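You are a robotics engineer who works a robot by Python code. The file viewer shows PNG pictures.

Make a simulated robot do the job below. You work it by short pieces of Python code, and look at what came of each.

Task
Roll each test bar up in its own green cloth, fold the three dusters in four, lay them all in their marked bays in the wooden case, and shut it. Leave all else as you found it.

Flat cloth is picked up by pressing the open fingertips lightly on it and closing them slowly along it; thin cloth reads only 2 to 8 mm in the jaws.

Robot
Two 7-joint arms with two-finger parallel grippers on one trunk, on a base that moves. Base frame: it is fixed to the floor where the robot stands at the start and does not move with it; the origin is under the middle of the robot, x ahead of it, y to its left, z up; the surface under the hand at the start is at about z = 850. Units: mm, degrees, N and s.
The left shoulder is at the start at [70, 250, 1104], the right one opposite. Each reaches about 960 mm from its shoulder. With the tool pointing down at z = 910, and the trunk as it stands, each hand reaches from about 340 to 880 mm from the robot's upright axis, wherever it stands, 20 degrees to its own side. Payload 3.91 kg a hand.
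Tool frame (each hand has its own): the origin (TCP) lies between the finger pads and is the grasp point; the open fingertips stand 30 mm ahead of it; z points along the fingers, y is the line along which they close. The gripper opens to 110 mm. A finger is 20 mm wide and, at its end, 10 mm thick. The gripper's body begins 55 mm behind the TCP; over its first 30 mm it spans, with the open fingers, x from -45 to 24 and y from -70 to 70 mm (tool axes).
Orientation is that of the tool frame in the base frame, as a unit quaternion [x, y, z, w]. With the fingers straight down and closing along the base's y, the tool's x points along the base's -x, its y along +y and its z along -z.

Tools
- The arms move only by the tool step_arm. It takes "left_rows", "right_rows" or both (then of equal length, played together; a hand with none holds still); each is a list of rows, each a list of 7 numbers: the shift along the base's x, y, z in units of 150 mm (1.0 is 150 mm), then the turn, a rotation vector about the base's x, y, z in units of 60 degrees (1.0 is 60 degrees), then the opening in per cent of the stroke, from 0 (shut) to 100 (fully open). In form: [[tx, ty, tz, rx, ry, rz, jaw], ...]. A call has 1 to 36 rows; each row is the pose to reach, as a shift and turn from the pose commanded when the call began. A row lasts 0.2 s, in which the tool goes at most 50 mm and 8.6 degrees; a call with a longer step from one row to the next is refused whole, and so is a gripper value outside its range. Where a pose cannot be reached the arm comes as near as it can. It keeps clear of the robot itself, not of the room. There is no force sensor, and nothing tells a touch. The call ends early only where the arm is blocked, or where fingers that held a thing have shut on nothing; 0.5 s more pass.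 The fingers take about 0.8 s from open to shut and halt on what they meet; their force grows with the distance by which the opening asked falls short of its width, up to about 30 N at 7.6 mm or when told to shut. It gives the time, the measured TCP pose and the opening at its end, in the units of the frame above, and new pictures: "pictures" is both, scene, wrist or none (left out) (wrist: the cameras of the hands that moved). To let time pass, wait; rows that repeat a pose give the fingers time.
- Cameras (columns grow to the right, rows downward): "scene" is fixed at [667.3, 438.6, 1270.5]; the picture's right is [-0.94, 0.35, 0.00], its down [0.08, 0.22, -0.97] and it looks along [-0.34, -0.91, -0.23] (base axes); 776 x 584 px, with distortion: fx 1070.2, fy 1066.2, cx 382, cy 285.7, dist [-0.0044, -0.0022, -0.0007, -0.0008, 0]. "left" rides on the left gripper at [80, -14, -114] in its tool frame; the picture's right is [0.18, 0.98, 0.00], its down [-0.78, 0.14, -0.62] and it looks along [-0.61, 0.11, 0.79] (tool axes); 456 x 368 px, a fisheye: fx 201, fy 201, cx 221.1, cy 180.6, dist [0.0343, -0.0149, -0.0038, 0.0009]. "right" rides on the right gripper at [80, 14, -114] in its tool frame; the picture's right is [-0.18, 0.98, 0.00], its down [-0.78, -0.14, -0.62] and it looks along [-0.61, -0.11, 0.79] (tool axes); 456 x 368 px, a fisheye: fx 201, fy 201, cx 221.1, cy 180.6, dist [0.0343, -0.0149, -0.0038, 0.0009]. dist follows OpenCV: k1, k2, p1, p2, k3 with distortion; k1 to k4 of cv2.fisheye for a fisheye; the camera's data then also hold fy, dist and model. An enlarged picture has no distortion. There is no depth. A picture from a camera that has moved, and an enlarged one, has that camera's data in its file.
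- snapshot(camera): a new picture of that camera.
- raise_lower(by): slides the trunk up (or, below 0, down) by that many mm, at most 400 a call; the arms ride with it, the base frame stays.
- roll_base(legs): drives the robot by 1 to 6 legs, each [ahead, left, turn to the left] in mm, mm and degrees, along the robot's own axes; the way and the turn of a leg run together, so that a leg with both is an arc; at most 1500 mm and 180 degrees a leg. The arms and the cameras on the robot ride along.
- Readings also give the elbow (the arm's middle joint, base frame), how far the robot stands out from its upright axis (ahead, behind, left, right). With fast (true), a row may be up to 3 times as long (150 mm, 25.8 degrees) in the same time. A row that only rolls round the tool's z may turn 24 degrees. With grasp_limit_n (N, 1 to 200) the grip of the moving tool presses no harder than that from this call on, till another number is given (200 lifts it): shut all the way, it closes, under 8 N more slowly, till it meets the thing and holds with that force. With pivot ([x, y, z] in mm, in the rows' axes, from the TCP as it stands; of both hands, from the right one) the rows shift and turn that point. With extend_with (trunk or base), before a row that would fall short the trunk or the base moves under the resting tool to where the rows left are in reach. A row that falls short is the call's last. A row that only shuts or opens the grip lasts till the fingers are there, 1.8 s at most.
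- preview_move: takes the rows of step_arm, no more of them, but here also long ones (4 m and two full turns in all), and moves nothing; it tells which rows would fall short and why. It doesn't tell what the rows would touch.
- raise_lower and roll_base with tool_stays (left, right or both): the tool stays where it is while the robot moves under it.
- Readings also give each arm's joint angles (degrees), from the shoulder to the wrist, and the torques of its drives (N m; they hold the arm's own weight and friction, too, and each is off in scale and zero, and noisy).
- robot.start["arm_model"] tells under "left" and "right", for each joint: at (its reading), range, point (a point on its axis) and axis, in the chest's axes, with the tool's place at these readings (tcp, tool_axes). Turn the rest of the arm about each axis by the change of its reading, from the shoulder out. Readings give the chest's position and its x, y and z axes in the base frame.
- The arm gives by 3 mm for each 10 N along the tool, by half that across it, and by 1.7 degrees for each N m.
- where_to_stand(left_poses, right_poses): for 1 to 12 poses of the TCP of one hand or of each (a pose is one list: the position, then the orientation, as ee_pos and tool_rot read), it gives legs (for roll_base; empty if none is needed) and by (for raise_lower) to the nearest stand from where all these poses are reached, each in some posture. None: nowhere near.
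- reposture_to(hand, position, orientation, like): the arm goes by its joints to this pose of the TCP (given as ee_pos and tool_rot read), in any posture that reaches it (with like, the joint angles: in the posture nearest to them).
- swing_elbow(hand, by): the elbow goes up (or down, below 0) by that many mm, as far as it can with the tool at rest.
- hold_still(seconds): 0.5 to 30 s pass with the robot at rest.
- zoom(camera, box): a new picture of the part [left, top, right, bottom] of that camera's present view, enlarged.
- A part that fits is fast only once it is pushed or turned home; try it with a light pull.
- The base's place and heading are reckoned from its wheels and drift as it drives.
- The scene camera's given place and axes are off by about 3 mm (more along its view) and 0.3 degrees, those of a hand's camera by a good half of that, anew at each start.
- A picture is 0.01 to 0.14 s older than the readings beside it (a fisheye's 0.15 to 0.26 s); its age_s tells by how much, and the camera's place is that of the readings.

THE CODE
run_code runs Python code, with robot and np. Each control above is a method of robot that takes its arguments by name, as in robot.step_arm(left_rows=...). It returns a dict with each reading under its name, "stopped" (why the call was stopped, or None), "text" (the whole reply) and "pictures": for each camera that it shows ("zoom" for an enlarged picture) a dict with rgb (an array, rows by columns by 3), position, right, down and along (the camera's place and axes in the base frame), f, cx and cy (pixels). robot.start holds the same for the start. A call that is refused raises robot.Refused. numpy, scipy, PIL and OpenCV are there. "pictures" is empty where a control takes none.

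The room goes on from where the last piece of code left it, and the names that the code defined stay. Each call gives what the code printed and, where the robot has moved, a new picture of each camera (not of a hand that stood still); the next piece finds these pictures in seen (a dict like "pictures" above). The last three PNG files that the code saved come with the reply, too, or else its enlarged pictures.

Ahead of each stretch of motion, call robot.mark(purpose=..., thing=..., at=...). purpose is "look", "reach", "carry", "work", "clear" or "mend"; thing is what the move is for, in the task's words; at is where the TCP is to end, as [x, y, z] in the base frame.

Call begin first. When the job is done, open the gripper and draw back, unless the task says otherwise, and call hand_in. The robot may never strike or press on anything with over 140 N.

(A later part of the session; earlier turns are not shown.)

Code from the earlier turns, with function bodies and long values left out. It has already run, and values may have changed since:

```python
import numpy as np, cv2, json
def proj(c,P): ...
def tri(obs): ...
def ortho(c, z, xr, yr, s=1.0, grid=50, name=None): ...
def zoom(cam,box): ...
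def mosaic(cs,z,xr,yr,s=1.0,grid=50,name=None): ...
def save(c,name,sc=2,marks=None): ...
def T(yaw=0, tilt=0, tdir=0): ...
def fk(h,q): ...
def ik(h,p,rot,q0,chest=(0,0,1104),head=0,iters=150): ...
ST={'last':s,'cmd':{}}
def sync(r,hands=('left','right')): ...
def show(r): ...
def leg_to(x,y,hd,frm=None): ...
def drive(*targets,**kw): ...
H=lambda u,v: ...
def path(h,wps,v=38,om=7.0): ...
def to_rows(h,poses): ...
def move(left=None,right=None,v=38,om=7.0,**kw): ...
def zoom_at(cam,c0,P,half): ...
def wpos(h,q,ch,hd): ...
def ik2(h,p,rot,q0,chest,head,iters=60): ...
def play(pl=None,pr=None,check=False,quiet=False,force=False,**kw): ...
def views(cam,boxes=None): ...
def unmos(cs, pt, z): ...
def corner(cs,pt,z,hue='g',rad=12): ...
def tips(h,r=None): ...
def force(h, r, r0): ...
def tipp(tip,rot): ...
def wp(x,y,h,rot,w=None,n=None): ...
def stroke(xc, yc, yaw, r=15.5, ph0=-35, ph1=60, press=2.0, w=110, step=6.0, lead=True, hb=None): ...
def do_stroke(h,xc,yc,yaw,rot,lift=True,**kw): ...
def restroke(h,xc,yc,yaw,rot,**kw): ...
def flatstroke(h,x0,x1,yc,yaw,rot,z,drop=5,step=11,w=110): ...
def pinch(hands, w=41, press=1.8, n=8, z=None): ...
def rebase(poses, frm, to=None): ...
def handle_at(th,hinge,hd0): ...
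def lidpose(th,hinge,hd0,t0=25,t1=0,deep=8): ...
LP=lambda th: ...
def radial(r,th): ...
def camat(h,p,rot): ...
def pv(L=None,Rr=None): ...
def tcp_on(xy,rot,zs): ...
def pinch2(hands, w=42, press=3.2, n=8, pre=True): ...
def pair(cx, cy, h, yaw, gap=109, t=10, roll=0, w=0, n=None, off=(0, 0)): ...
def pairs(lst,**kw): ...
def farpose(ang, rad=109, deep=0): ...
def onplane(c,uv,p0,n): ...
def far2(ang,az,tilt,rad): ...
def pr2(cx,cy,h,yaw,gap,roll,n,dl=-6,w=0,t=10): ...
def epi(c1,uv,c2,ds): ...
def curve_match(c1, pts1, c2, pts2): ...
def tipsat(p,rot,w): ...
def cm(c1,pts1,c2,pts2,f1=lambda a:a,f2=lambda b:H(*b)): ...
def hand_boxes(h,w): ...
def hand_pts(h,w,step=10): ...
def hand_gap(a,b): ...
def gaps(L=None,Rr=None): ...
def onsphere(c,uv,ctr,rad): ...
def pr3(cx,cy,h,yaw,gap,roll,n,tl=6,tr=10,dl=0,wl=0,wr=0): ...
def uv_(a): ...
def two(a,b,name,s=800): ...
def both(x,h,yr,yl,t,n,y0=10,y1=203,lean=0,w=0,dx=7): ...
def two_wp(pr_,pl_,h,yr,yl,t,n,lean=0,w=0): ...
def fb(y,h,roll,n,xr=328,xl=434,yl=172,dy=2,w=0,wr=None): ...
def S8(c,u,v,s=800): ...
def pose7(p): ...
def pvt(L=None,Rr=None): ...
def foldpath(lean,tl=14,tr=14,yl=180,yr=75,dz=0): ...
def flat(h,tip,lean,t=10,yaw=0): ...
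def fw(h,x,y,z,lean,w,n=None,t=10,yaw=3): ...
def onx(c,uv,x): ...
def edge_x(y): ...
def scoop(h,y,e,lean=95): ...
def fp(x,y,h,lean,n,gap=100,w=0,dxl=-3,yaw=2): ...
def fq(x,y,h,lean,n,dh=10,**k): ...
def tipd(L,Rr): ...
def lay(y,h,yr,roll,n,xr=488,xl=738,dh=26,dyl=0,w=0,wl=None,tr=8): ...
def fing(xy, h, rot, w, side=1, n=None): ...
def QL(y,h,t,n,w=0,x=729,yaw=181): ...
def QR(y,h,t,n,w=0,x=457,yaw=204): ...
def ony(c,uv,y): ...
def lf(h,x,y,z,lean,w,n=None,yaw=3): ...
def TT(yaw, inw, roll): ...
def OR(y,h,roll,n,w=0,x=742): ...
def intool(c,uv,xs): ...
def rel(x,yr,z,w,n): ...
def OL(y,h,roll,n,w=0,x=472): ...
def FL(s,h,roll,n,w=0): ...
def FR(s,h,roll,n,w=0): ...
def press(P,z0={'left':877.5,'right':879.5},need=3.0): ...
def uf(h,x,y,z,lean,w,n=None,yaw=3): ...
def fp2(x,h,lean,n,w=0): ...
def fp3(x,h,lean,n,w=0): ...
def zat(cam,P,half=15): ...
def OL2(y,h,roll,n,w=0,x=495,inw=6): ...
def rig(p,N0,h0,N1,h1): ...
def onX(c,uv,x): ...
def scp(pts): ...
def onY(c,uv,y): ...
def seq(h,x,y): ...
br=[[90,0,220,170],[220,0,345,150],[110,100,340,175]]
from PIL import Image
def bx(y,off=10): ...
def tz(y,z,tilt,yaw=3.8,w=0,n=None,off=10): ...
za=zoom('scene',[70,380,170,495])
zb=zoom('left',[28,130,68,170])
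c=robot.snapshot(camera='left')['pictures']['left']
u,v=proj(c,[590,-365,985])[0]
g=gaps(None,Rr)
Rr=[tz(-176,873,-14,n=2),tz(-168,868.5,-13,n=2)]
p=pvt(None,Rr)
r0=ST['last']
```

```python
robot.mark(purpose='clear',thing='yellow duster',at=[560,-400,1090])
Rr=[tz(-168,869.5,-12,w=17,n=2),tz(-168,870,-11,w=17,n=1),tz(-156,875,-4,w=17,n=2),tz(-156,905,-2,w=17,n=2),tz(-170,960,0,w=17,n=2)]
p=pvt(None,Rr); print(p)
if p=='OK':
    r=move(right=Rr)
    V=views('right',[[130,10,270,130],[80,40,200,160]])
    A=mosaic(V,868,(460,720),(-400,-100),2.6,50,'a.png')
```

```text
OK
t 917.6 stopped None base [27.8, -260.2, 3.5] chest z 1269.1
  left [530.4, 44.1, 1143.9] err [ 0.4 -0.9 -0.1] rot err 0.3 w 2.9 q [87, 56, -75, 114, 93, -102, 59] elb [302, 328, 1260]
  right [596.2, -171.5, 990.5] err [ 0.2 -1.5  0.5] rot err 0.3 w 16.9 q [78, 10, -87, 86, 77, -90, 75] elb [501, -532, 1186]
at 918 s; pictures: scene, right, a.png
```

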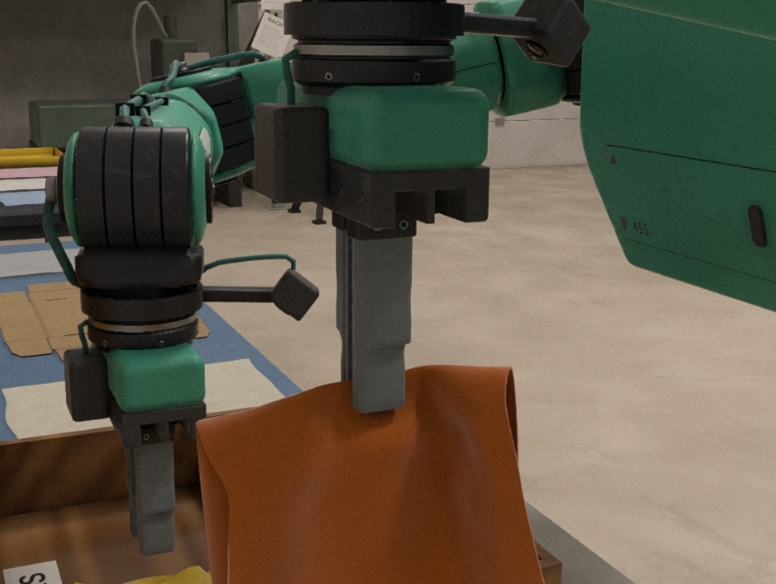

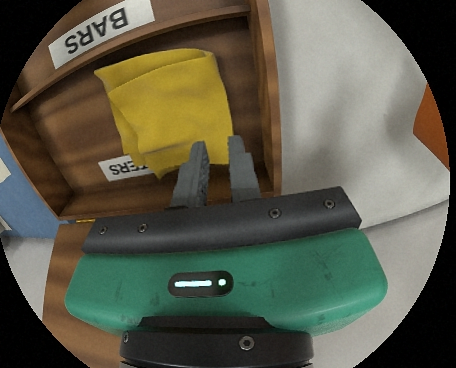

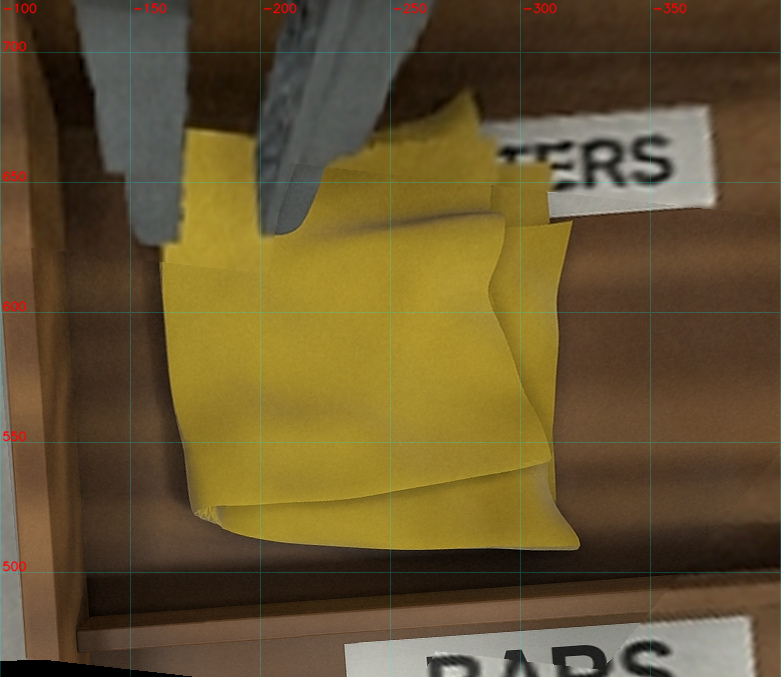

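```python
robot.mark(purpose='carry',thing='folded orange duster',at=[598,-205,1085])
Rr=[([570,-300,1070],T(3.8),30,4),([500,-650,1110],T(3.8),60,9)]
L=[([532,35,1144],T(363.8),0,3),([585,-150,1135],T(363.8),0,7),([598,-205,1085],T(363.8),0,4)]
g=gaps(L,Rr); p=pvt(L,Rr); print(min(g),p)
if min(g)>20 and p=='OK':
    r=move(left=L,right=Rr)
    zr=zat('right',[590,-220,950],45); zl=zoom('left',[130,20,310,200])
    two(zl,zr,'a.png')
```

```text
120 OK
t 921.6 stopped None base [27.8, -260.2, 3.5] chest z 1268.9
  left [598.7, -205.7, 1084.9] err [ 0.7 -0.7 -0.1] rot err 0.4 w 2.9 q [85, 20, -82, 95, 86, -96, 74] elb [454, 136, 1237]
  right [499.9, -650.9, 1110.1] err [-0.1 -0.9  0.1] rot err 0.4 w 59.9 q [81, 81, -75, 121, 92, -96, 40] elb [217, -890, 1261]
at 922 s; pictures: scene, right, left, a.png
```

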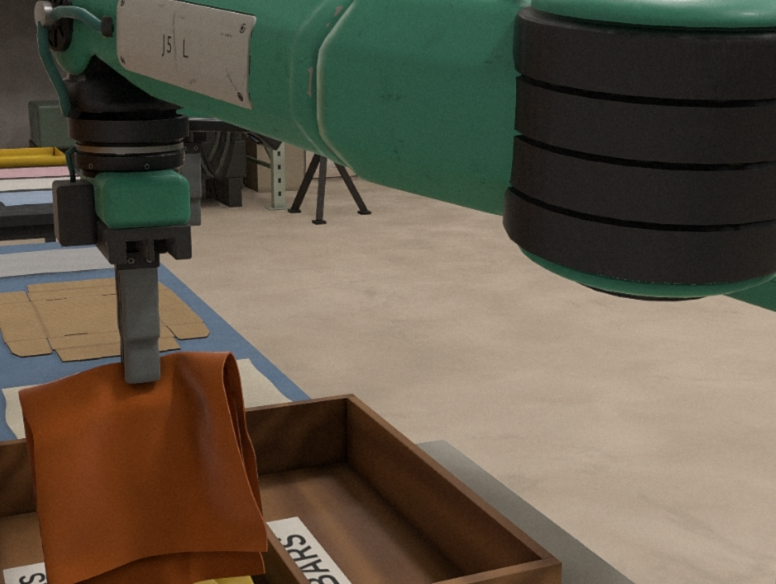

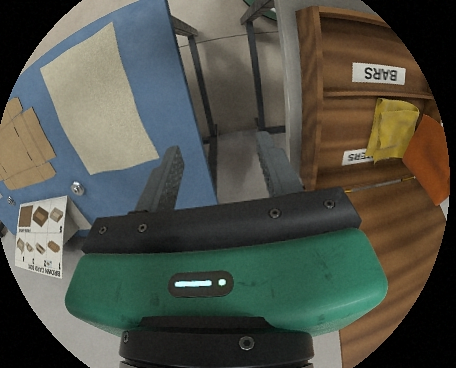

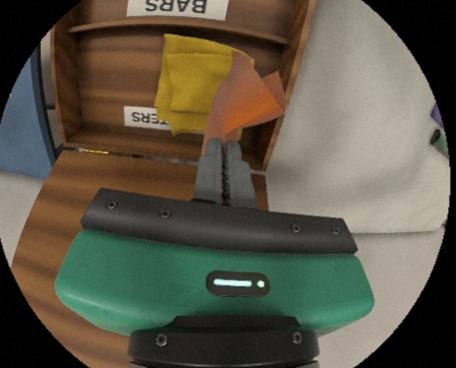

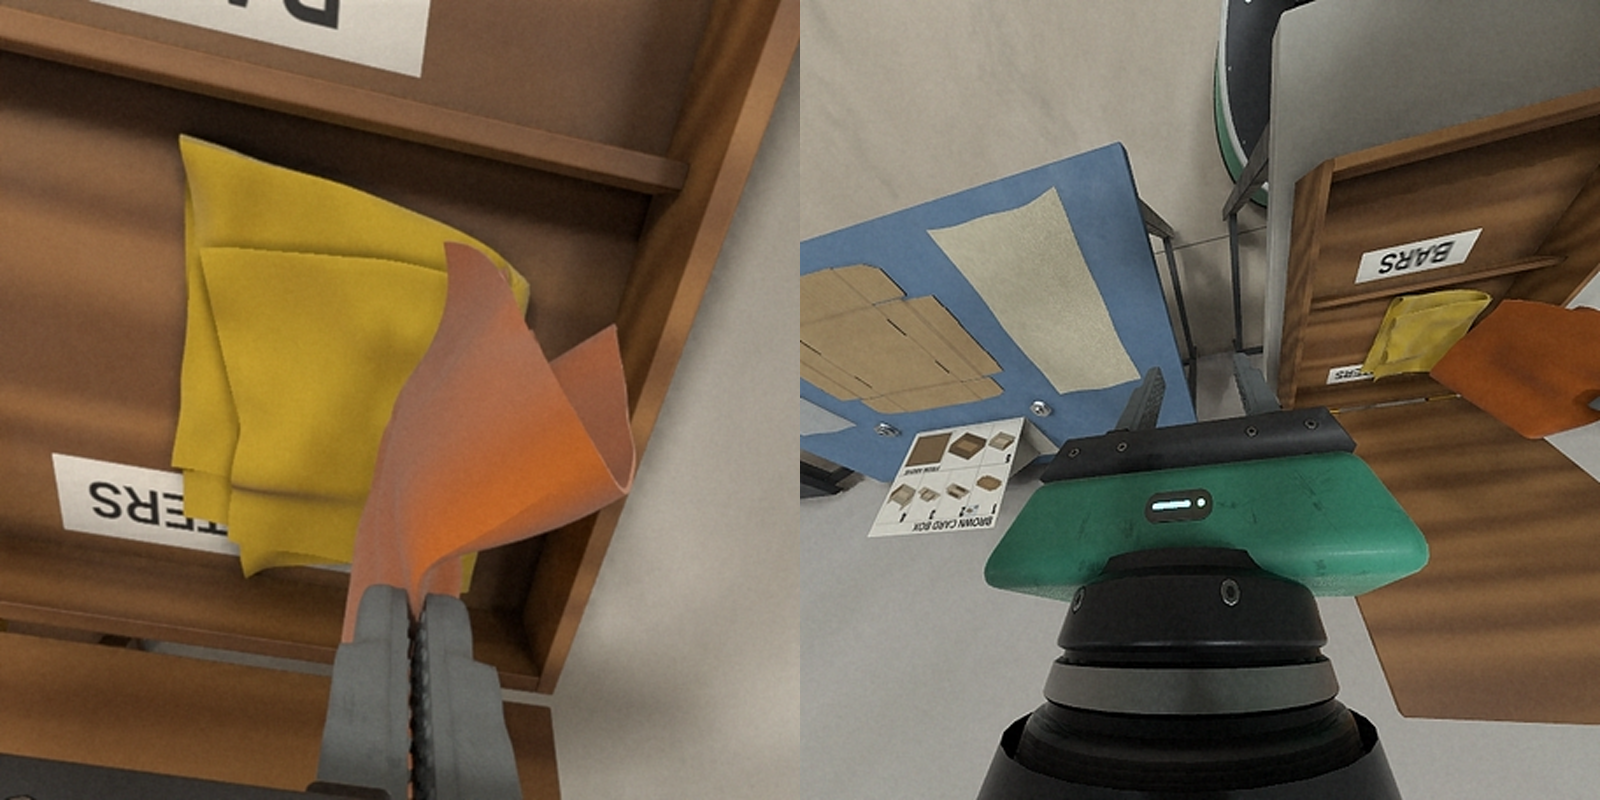

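```python
sc=robot.snapshot(camera='scene')['pictures']['scene']
print('short half front corner',tri([(sc,(266,551)),(zl,S8(zl,616,325))]))
print('long half front corner',tri([(sc,(264,574)),(zl,S8(zl,446,243))]))
for uv in [(20,390),(233,353),(143,382),(48,560),(50,584)]: print(uv,onY(sc,uv,-205).round(0))
V=views('left',[[40,0,200,130],[170,0,330,130],[40,70,200,200],[170,70,330,200]])
mosaic(V,920,(440,760),(-560,-60),1.8,50,'a.png')
zr=zoom('right',[355,85,435,175]); Image.fromarray(zr['rgb']).resize((800,900),Image.LANCZOS).save('b.png')
```

```text
short half front corner (array([ 525.9, -152.4,  958. ]), array([2.9, 2.9]))
long half front corner (array([ 516.8, -207.7,  912.4]), array([5.4, 5.4]))
(20, 390) [ 657. -205. 1062.]
(233, 353) [ 528. -205. 1071.]
(143, 382) [ 585. -205. 1059.]
(48, 560) [ 649. -205.  949.]
(50, 584) [ 649. -205.  932.]
at 924 s; pictures: a.png, b.png
```

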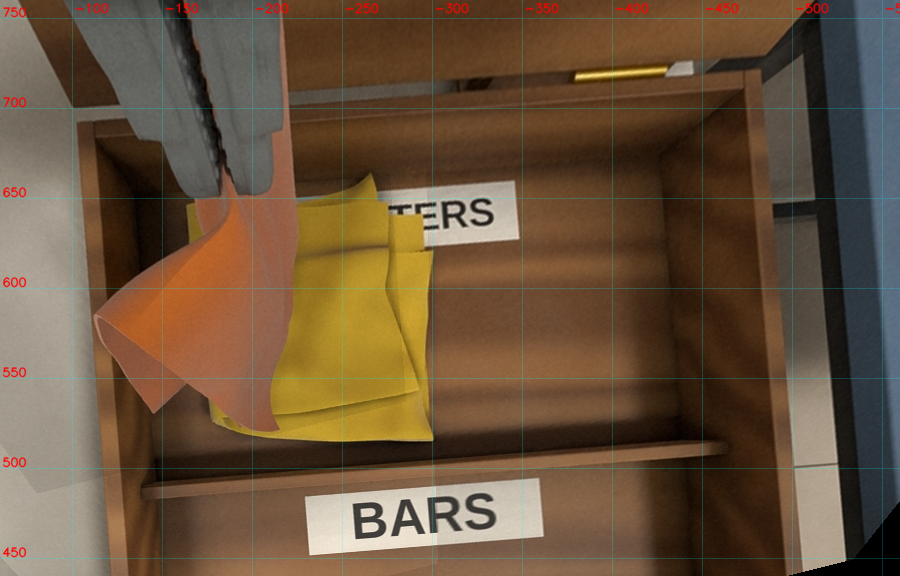

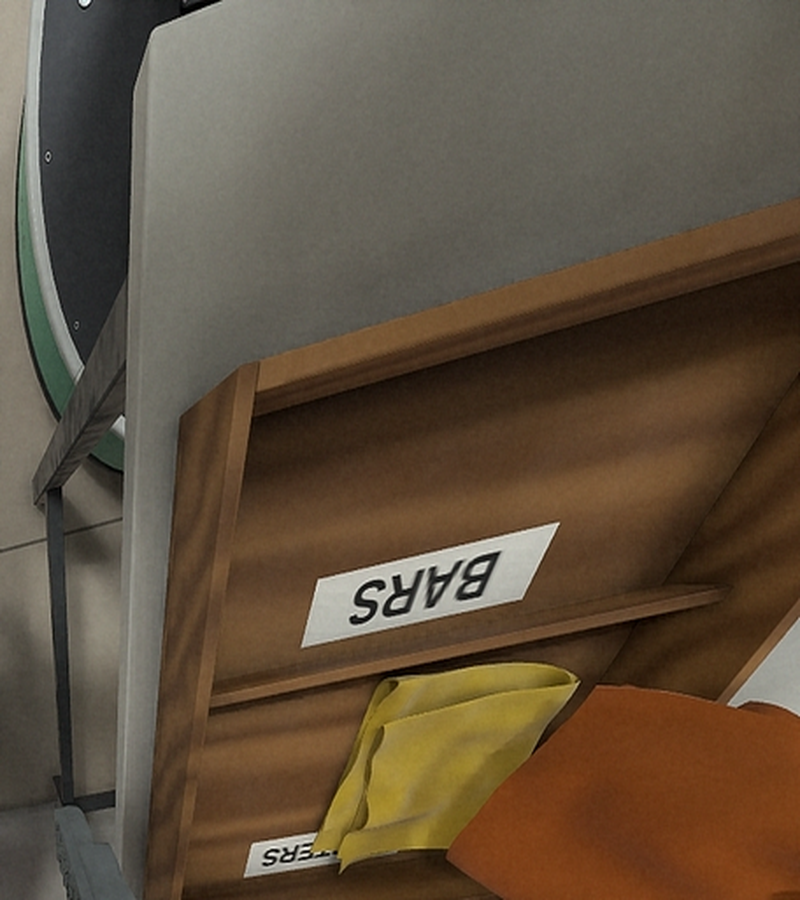

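```python
robot.mark(purpose='carry',thing='folded orange duster',at=[615,-436,900])
def tl(y,z,tilt,w=0,n=None,off=11): return tz(y,z,tilt,yaw=363.8,w=w,n=n,off=off)
L=[tl(-212,1020,4,n=2),tl(-272,1000,11,n=3),tl(-325,962,14,n=4),tl(-378,915,14,n=4),tl(-418,884,14,n=3)]
g=gaps(L,None); p=pvt(L,None); print(min(g),p)
if min(g)>20 and p=='OK':
    r=move(left=L)
    V=views('left',[[170,10,310,130],[260,10,400,140],[220,100,380,220]])
    A=mosaic(V,866,(470,730),(-510,-140),2.6,50,'a.png')
    zs=zoom('scene',[0,440,260,584]); Image.fromarray(zs['rgb']).save('b.png')
```

```text
80 OK
t 927.3 stopped None base [27.8, -260.2, 3.5] chest z 1269.1
  left [614.7, -426.7, 912.5] err [ 0.8 -1.5 -0.6] rot err 0.2 w 2.9 q [74, -22, -96, 45, 75, -93, 69] elb [440, -150, 1170]
  right [499.9, -651.6, 1109.6] err [-0.1 -1.6 -0.4] rot err 0.4 w 59.9 q [81, 80, -75, 121, 92, -96, 40] elb [219, -890, 1262]
at 928 s; pictures: scene, left, a.png, b.png
```

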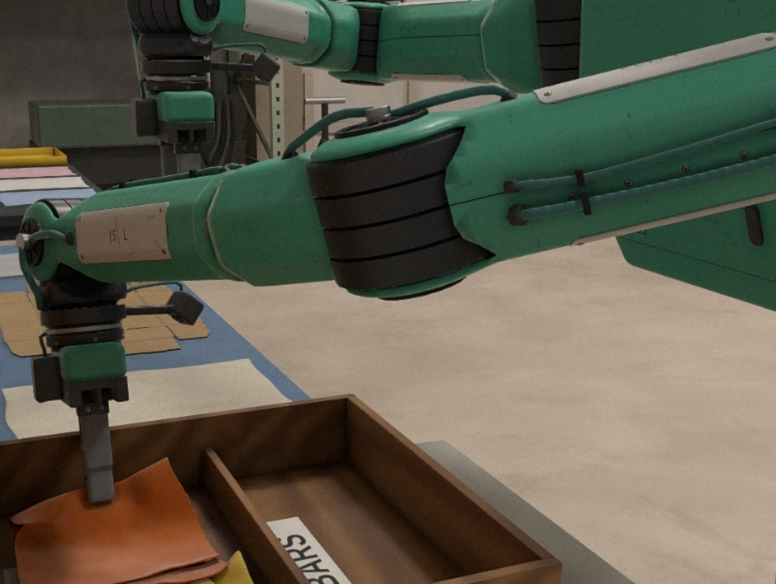

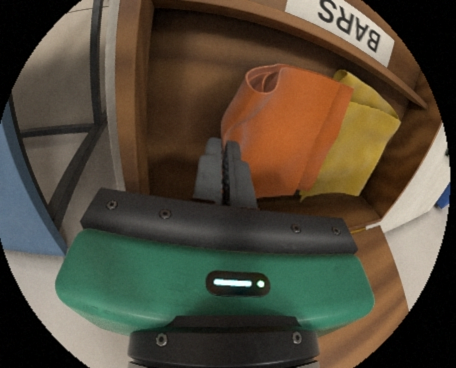

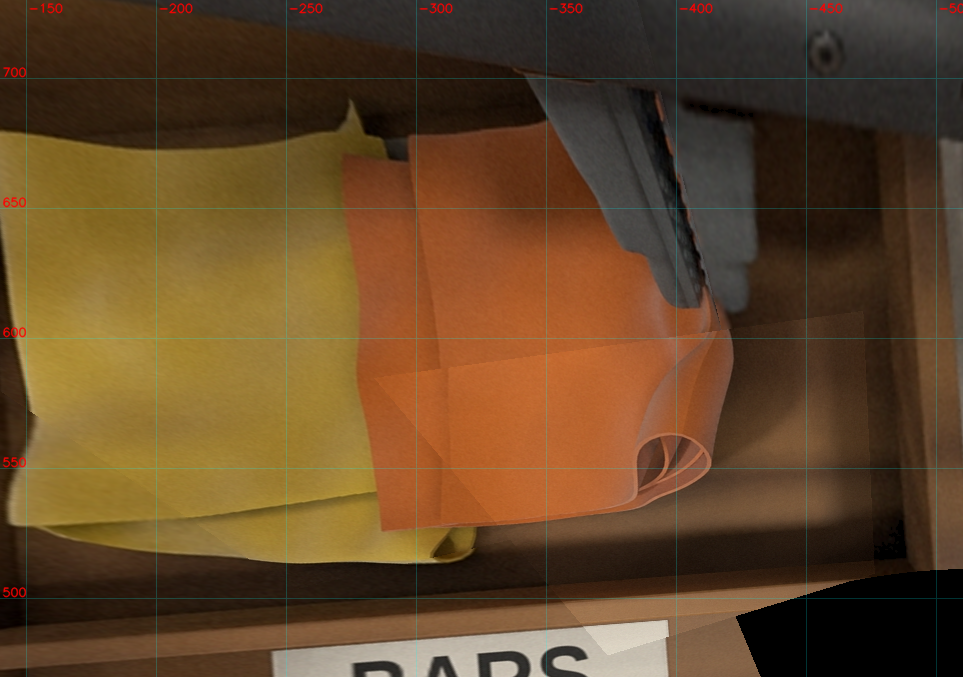

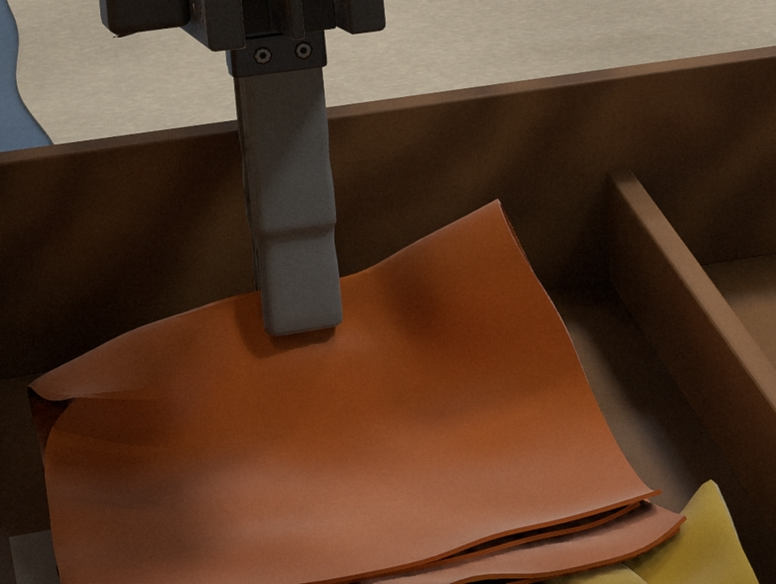

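```python
L=[tl(-433,877,17,n=2),tl(-433,876,16,w=17,n=2),tl(-433,876,15,w=17,n=1),tl(-448,877,4,w=17,n=3),tl(-448,905,2,w=17,n=2),tl(-420,965,0,w=17,n=2)]
g=gaps(L,None); p=pvt(L,None); print(min(g),p)
if min(g)>20 and p=='OK':
    r=move(left=L[:1],quiet=True)
    robot.mark(purpose='clear',thing='orange duster',at=[612,-420,995])
    r=move(left=L[1:])
    V=views('left',[[170,10,310,130],[260,10,400,140],[220,90,380,210]])
    A=mosaic(V,866,(470,730),(-510,-140),2.6,50,'a.png')
    zs=zoom('scene',[0,440,260,584]); Image.fromarray(zs['rgb']).save('b.png')
```

```text
74 left hand would fall short: row 1, 2, 3, 4, 5, 6 (row 1: joint 2 at its end (1 is at the shoulder); short by 6.0 mm and 1.0 degrees; another posture o
at 928 s; pictures: scene
```

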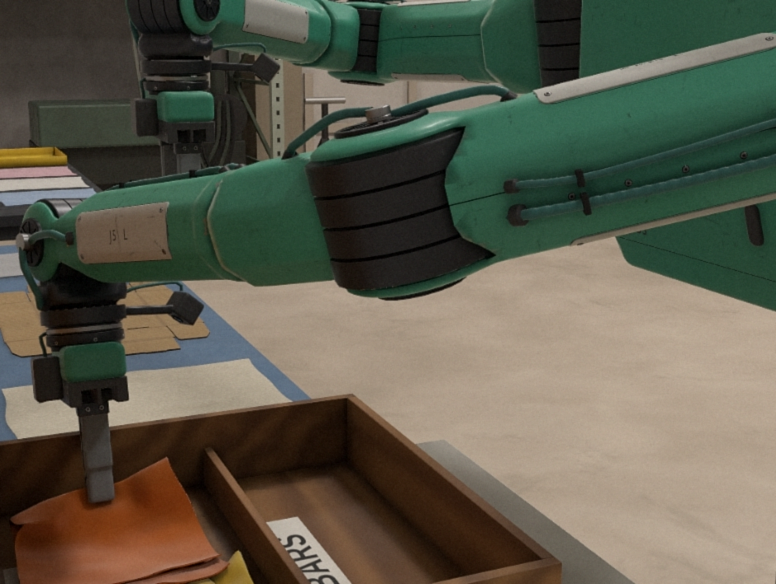

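```python
L=[tl(-432,876,10.5,n=2),tl(-432,875,10,w=17,n=2),tl(-433,875,10,w=17,n=1),tl(-450,876,3,w=17,n=3),tl(-450,905,2,w=17,n=2),tl(-420,965,0,w=17,n=2)]
g=gaps(L,None); p=pvt(L,None); print(min(g),p)
if min(g)>20 and p=='OK':
    r=move(left=L[:1],quiet=True)
    robot.mark(purpose='clear',thing='orange duster',at=[612,-420,995])
    r=move(left=L[1:])
    V=views('left',[[170,10,310,130],[260,10,400,140],[220,90,380,210]])
    A=mosaic(V,866,(470,730),(-510,-140),2.6,50,'a.png')
    zs=zoom('scene',[0,440,260,584]); Image.fromarray(zs['rgb']).save('b.png')
```

```text
81 OK
t 930.8 stopped None base [27.8, -260.2, 3.5] chest z 1268.3
  left [614.3, -420.7, 995.2] err [ 0.8 -0.7  0.2] rot err 0.2 w 16.9 q [80, -11, -88, 63, 79, -88, 74] elb [468, -77, 1201]
  right [499.7, -651.3, 1109.7] err [-0.3 -1.3 -0.3] rot err 0.4 w 59.9 q [81, 80, -75, 121, 92, -96, 40] elb [218, -890, 1261]
at 931 s; pictures: scene, left, a.png, b.png
```

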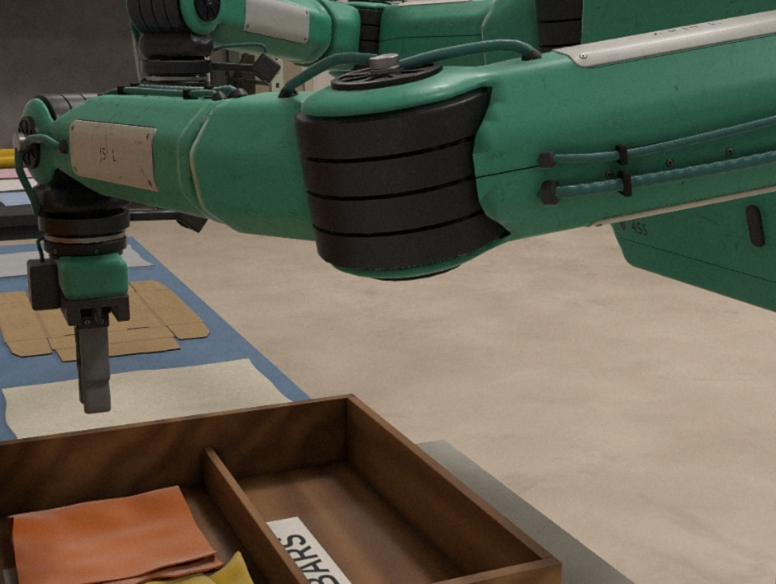

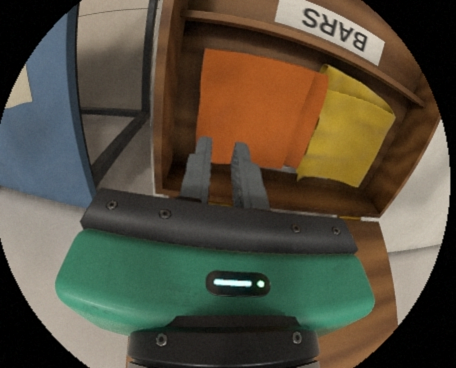

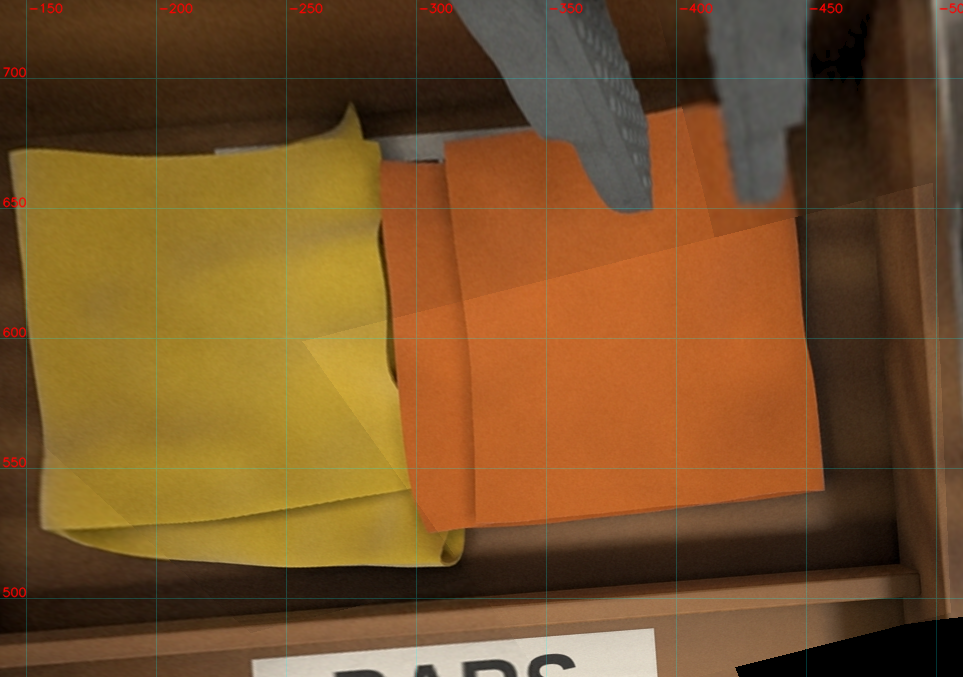

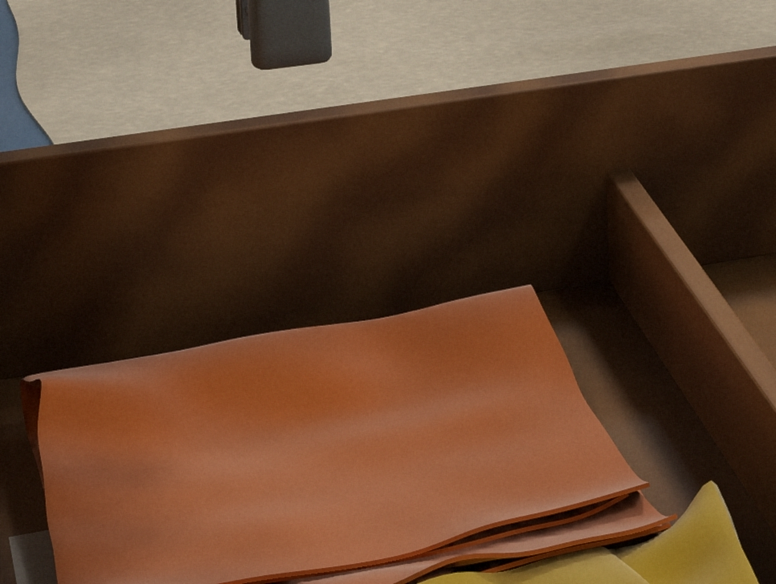

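```python
za=zoom('left',[275,135,335,195]); zb=zoom('right',[358,132,392,166])
two(za,zb,'a.png',900)
zc=zoom('left',[300,55,400,195]); Image.fromarray(zc['rgb']).resize((700,980),Image.LANCZOS).save('b.png')
```

```text
at 931 s; pictures: a.png, b.png
```

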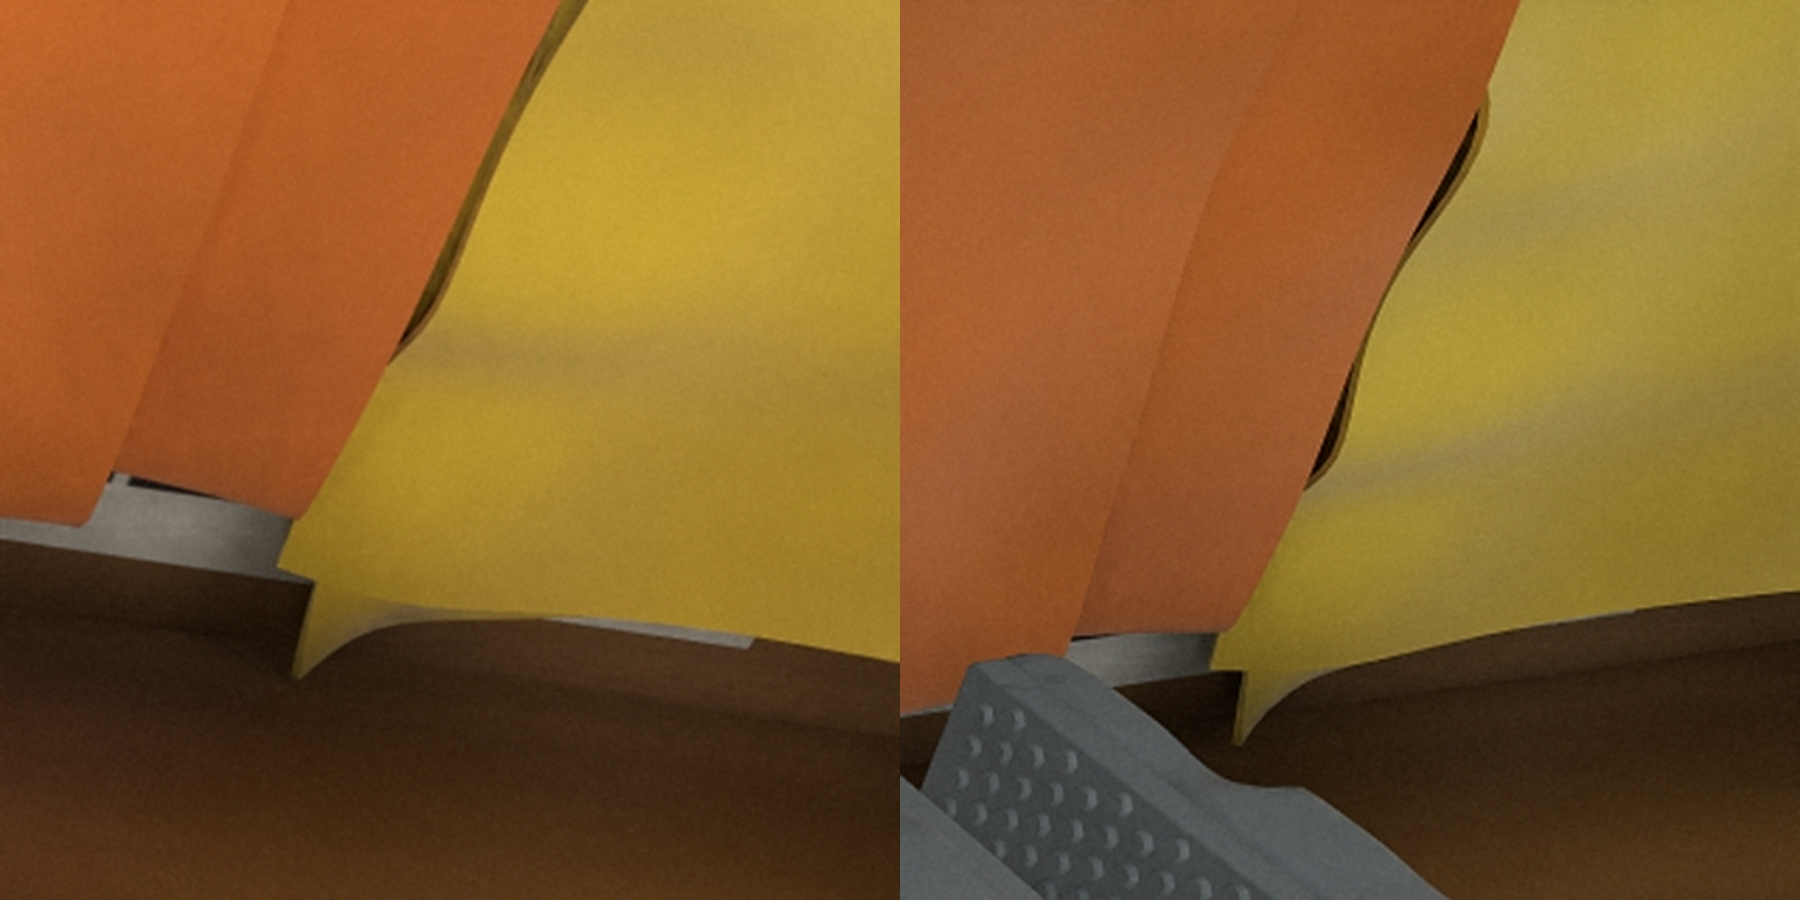

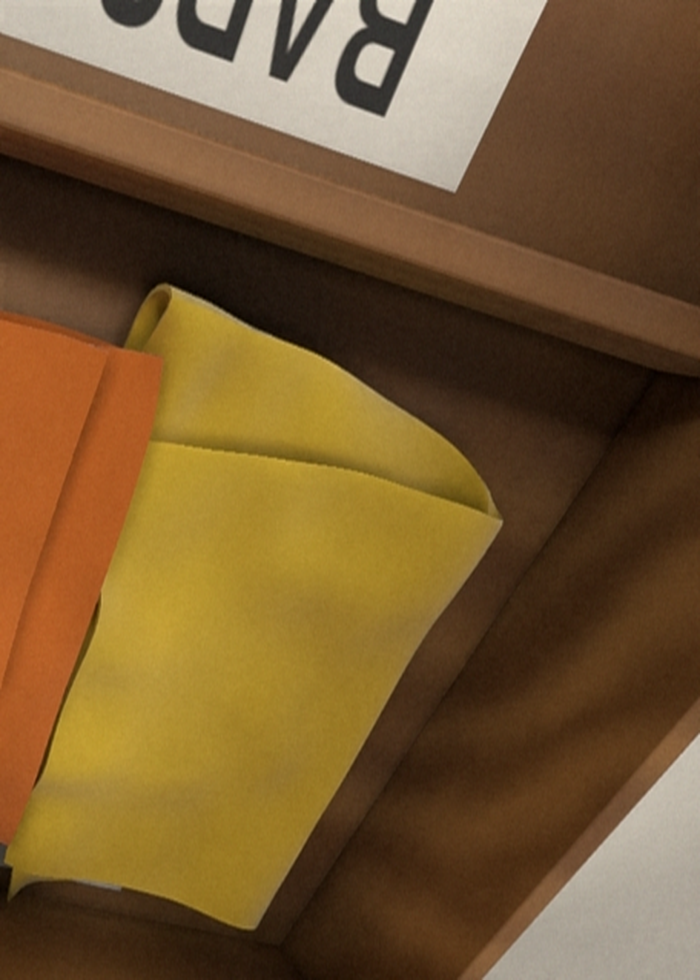

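```python
robot.mark(purpose='reach',thing='folded purple duster',at=[302,392,880])
L=[([580,-280,1030],T(358),25,4),([420,130,1050],T(310),44,11),([312,385,985],T(272,2,0),44,9)]
g=gaps(L,None); p=pvt(L,None); print(min(g),p)
if min(g)>20 and p=='OK':
    r=move(left=L)
    V=views('left',[[150,10,300,140],[230,10,380,140],[150,90,300,210],[230,90,380,210],[300,0,440,120]])
    A=mosaic(V,856,(240,560),(260,700),2.4,50,'a.png')
```

```text
136 OK
t 936.6 stopped None base [27.8, -260.2, 3.5] chest z 1269.0
  left [312.5, 384.2, 984.9] err [ 0.5 -0.8 -0.1] rot err 0.3 w 44.8 q [73, 108, -93, 113, 87, -69, -86] elb [-45, 374, 1299]
  right [499.5, -649.9, 1110.2] err [-0.5  0.1  0.2] rot err 0.3 w 59.9 q [81, 81, -75, 121, 92, -96, 40] elb [217, -890, 1261]
at 937 s; pictures: scene, left, a.png
```

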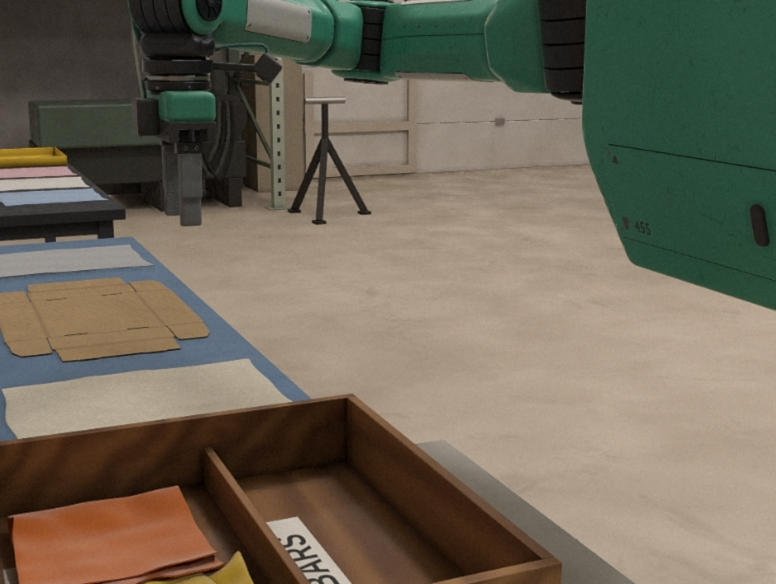

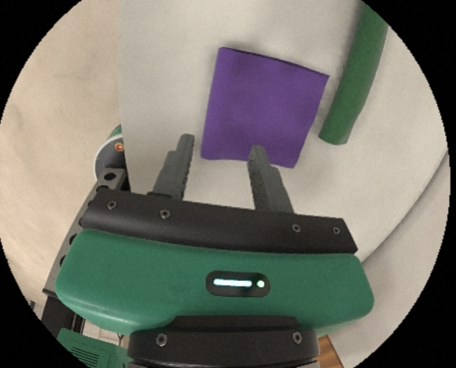

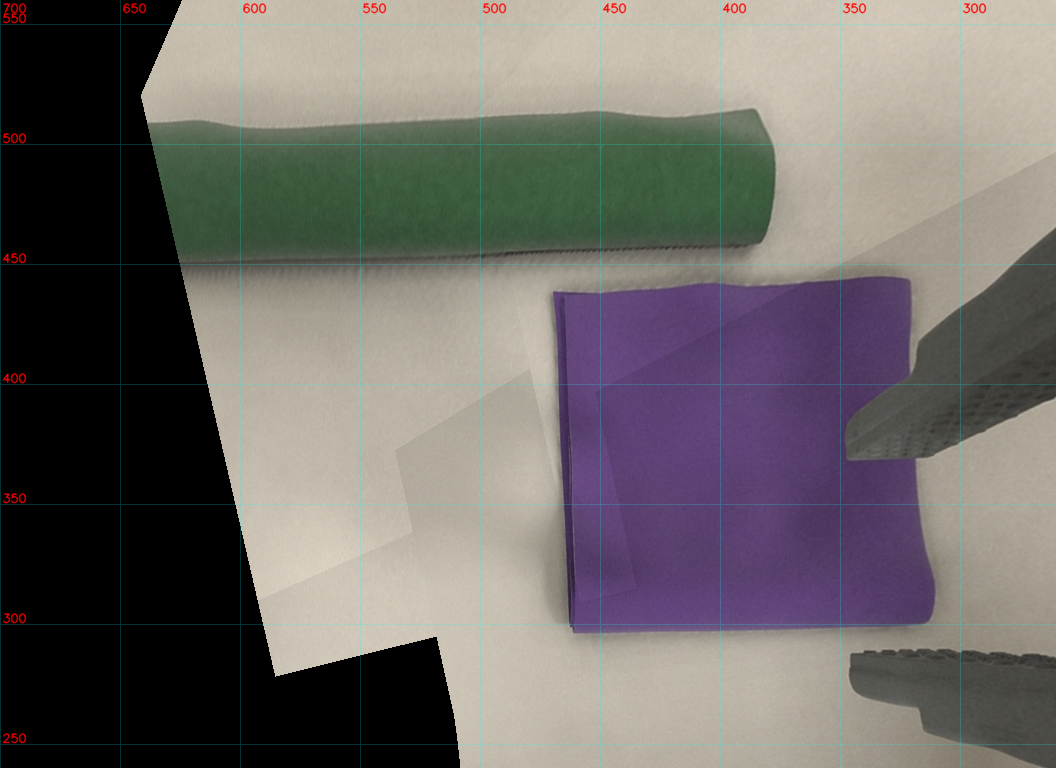

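```python
hp=1.6; u=np.array([np.cos(np.radians(hp)),np.sin(np.radians(hp))]); Pc=np.array([298.6,390.]); Pl=Pc+23*u
rotp=T(270+hp,2.5,hp)
print(rotp.apply([0,1,0]))
r0=move(left=[fing(Pl,40,rotp,44,1,2),fing(Pl,14,rotp,44,1,2)],quiet=True)
r=move(left=[fing(Pl,3,rotp,44,1,1),fing(Pl,-1.5,rotp,44,1,1)]); print(force('left',r,r0), (np.array(r0['left_ee_pos'])-fing(Pl,14,rotp,44,1)[0]).round(1))
z=zoom('left',[150,70,300,190]); Image.fromarray(z['rgb']).resize((1000,800),Image.LANCZOS).save('a.png')
```

```text
[0.99865871 0.02789506 0.04361939]
t 938.8 stopped None base [27.8, -260.2, 3.5] chest z 1268.1
  left [298.8, 388.8, 879.4] err [ 0.5 -1.2  3.4] rot err 0.4 w 39.0 q [68, 103, -105, 108, 82, -51, -84] elb [-10, 385, 1290]
  right [498.7, -650.9, 1109.9] err [-1.3 -0.9 -0.1] rot err 0.4 w 59.9 q [81, 81, -75, 121, 92, -96, 40] elb [217, -890, 1261]
[-0.8  0.7 11.2] [ 0.5 -1.3 -0.2]
at 939 s; pictures: scene, left, a.png
```

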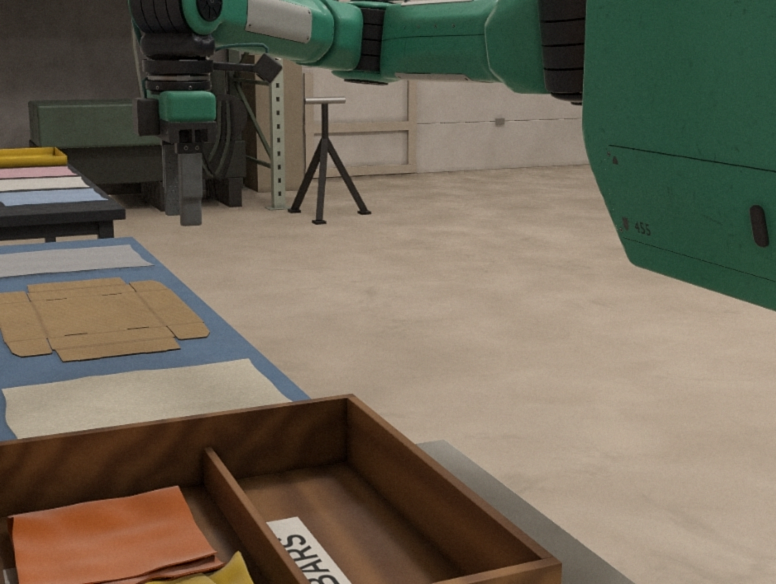

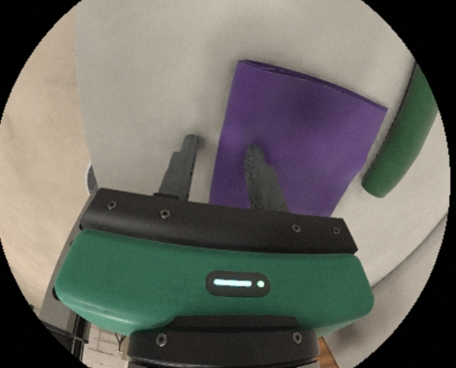

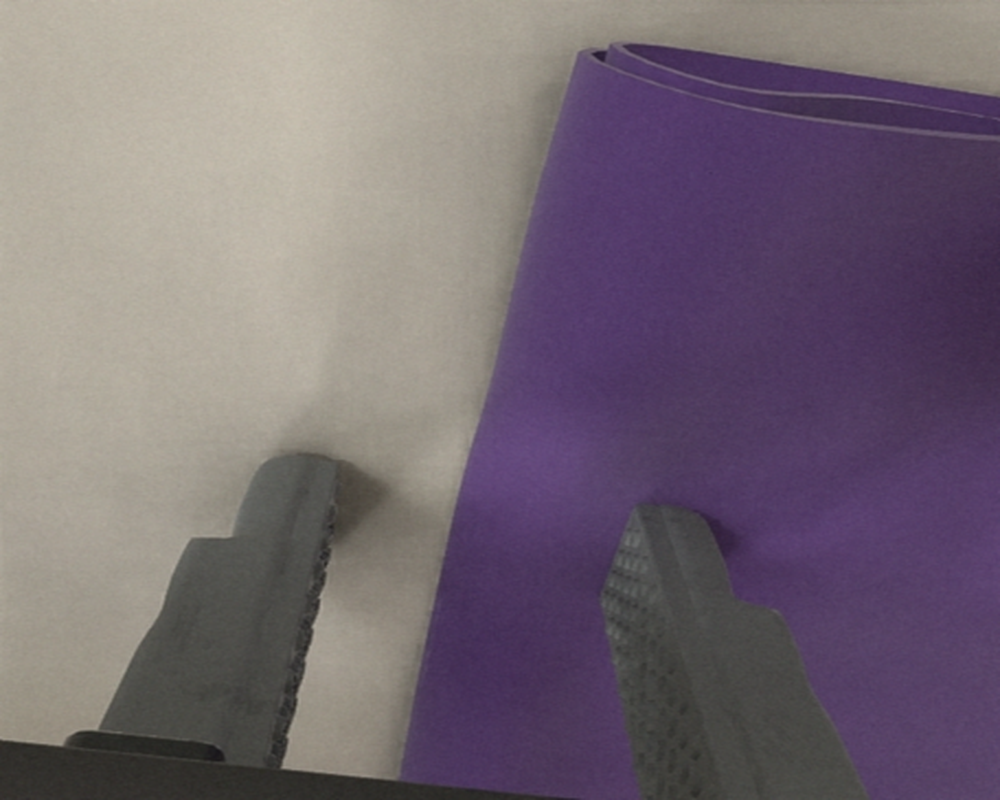

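```python
r=move(left=[fing(Pl,-0.4,rotp,28,1,2),fing(Pl,-0.6,rotp,15,1,2),fing(Pl,-0.6,rotp,0,1,3),fing(Pl,-0.6,rotp,0,1,1)]); print(force('left',r,r0))
z=zoom('left',[150,70,300,190]); Image.fromarray(z['rgb']).resize((1000,800),Image.LANCZOS).save('a.png')
```

```text
t 940.5 stopped None base [27.8, -260.2, 3.5] chest z 1267.9
  left [320.4, 389.4, 880.4] err [ 0.1 -1.2  2.5] rot err 0.2 w 4.9 q [68, 100, -104, 106, 83, -53, -84] elb [7, 388, 1283]
  right [499.1, -650.7, 1109.8] err [-0.9 -0.7 -0.2] rot err 0.3 w 59.9 q [81, 80, -75, 121, 92, -96, 40] elb [218, -890, 1261]
[-4.1 -0.9  8.9]
at 941 s; pictures: scene, left, a.png
```

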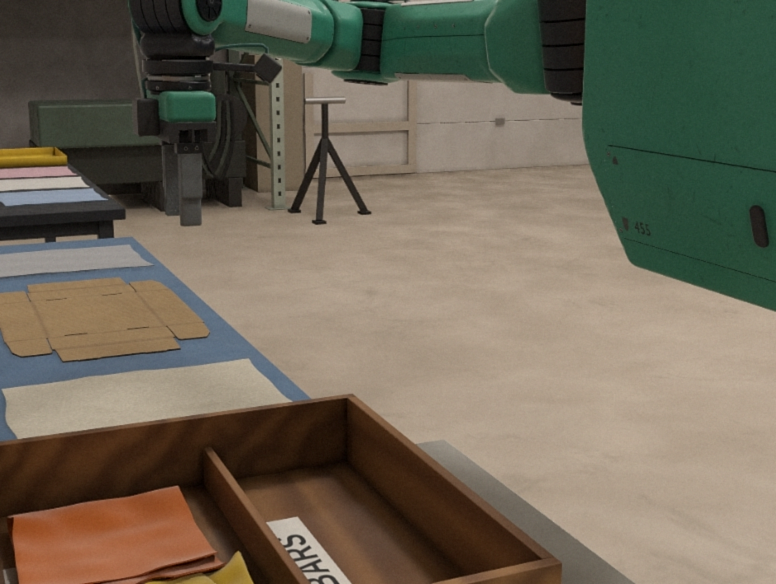

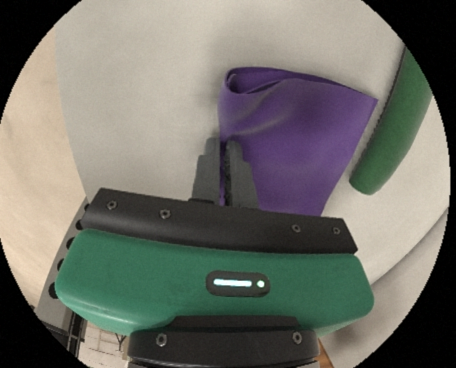

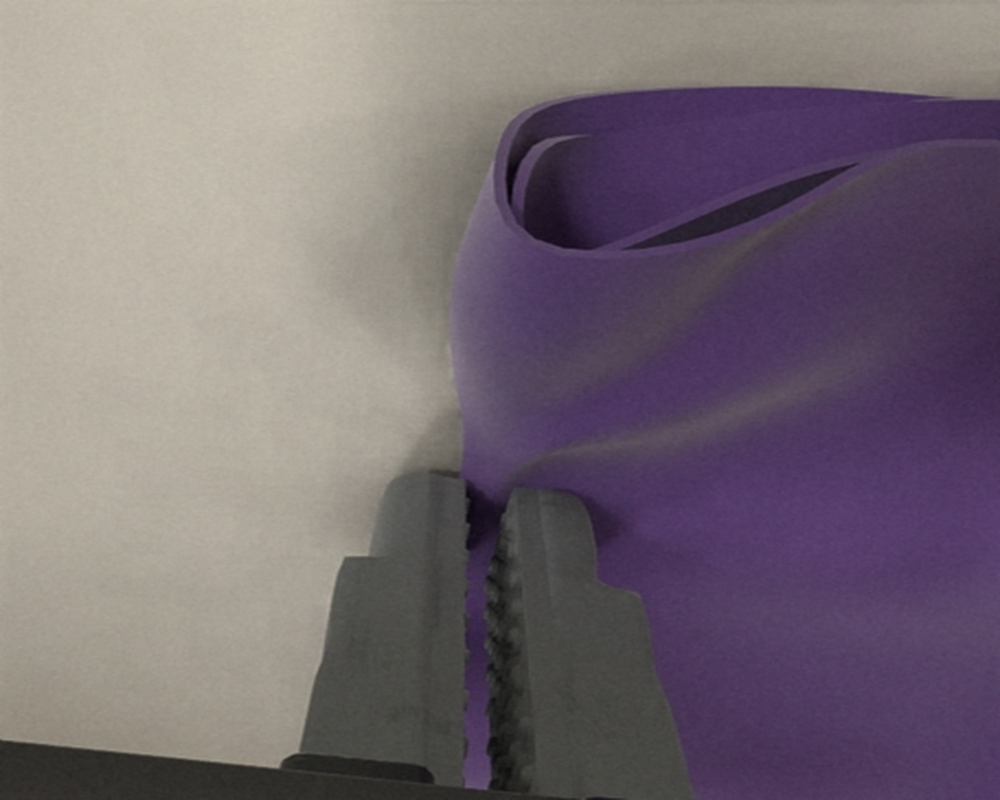

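```python
z=zoom('left',[200,120,250,170]); Image.fromarray((255*(z['rgb']/255.)**0.6).astype(np.uint8)).resize((900,900),Image.LANCZOS).save('a.png')
```

```text
at 941 s; pictures: a.png
```

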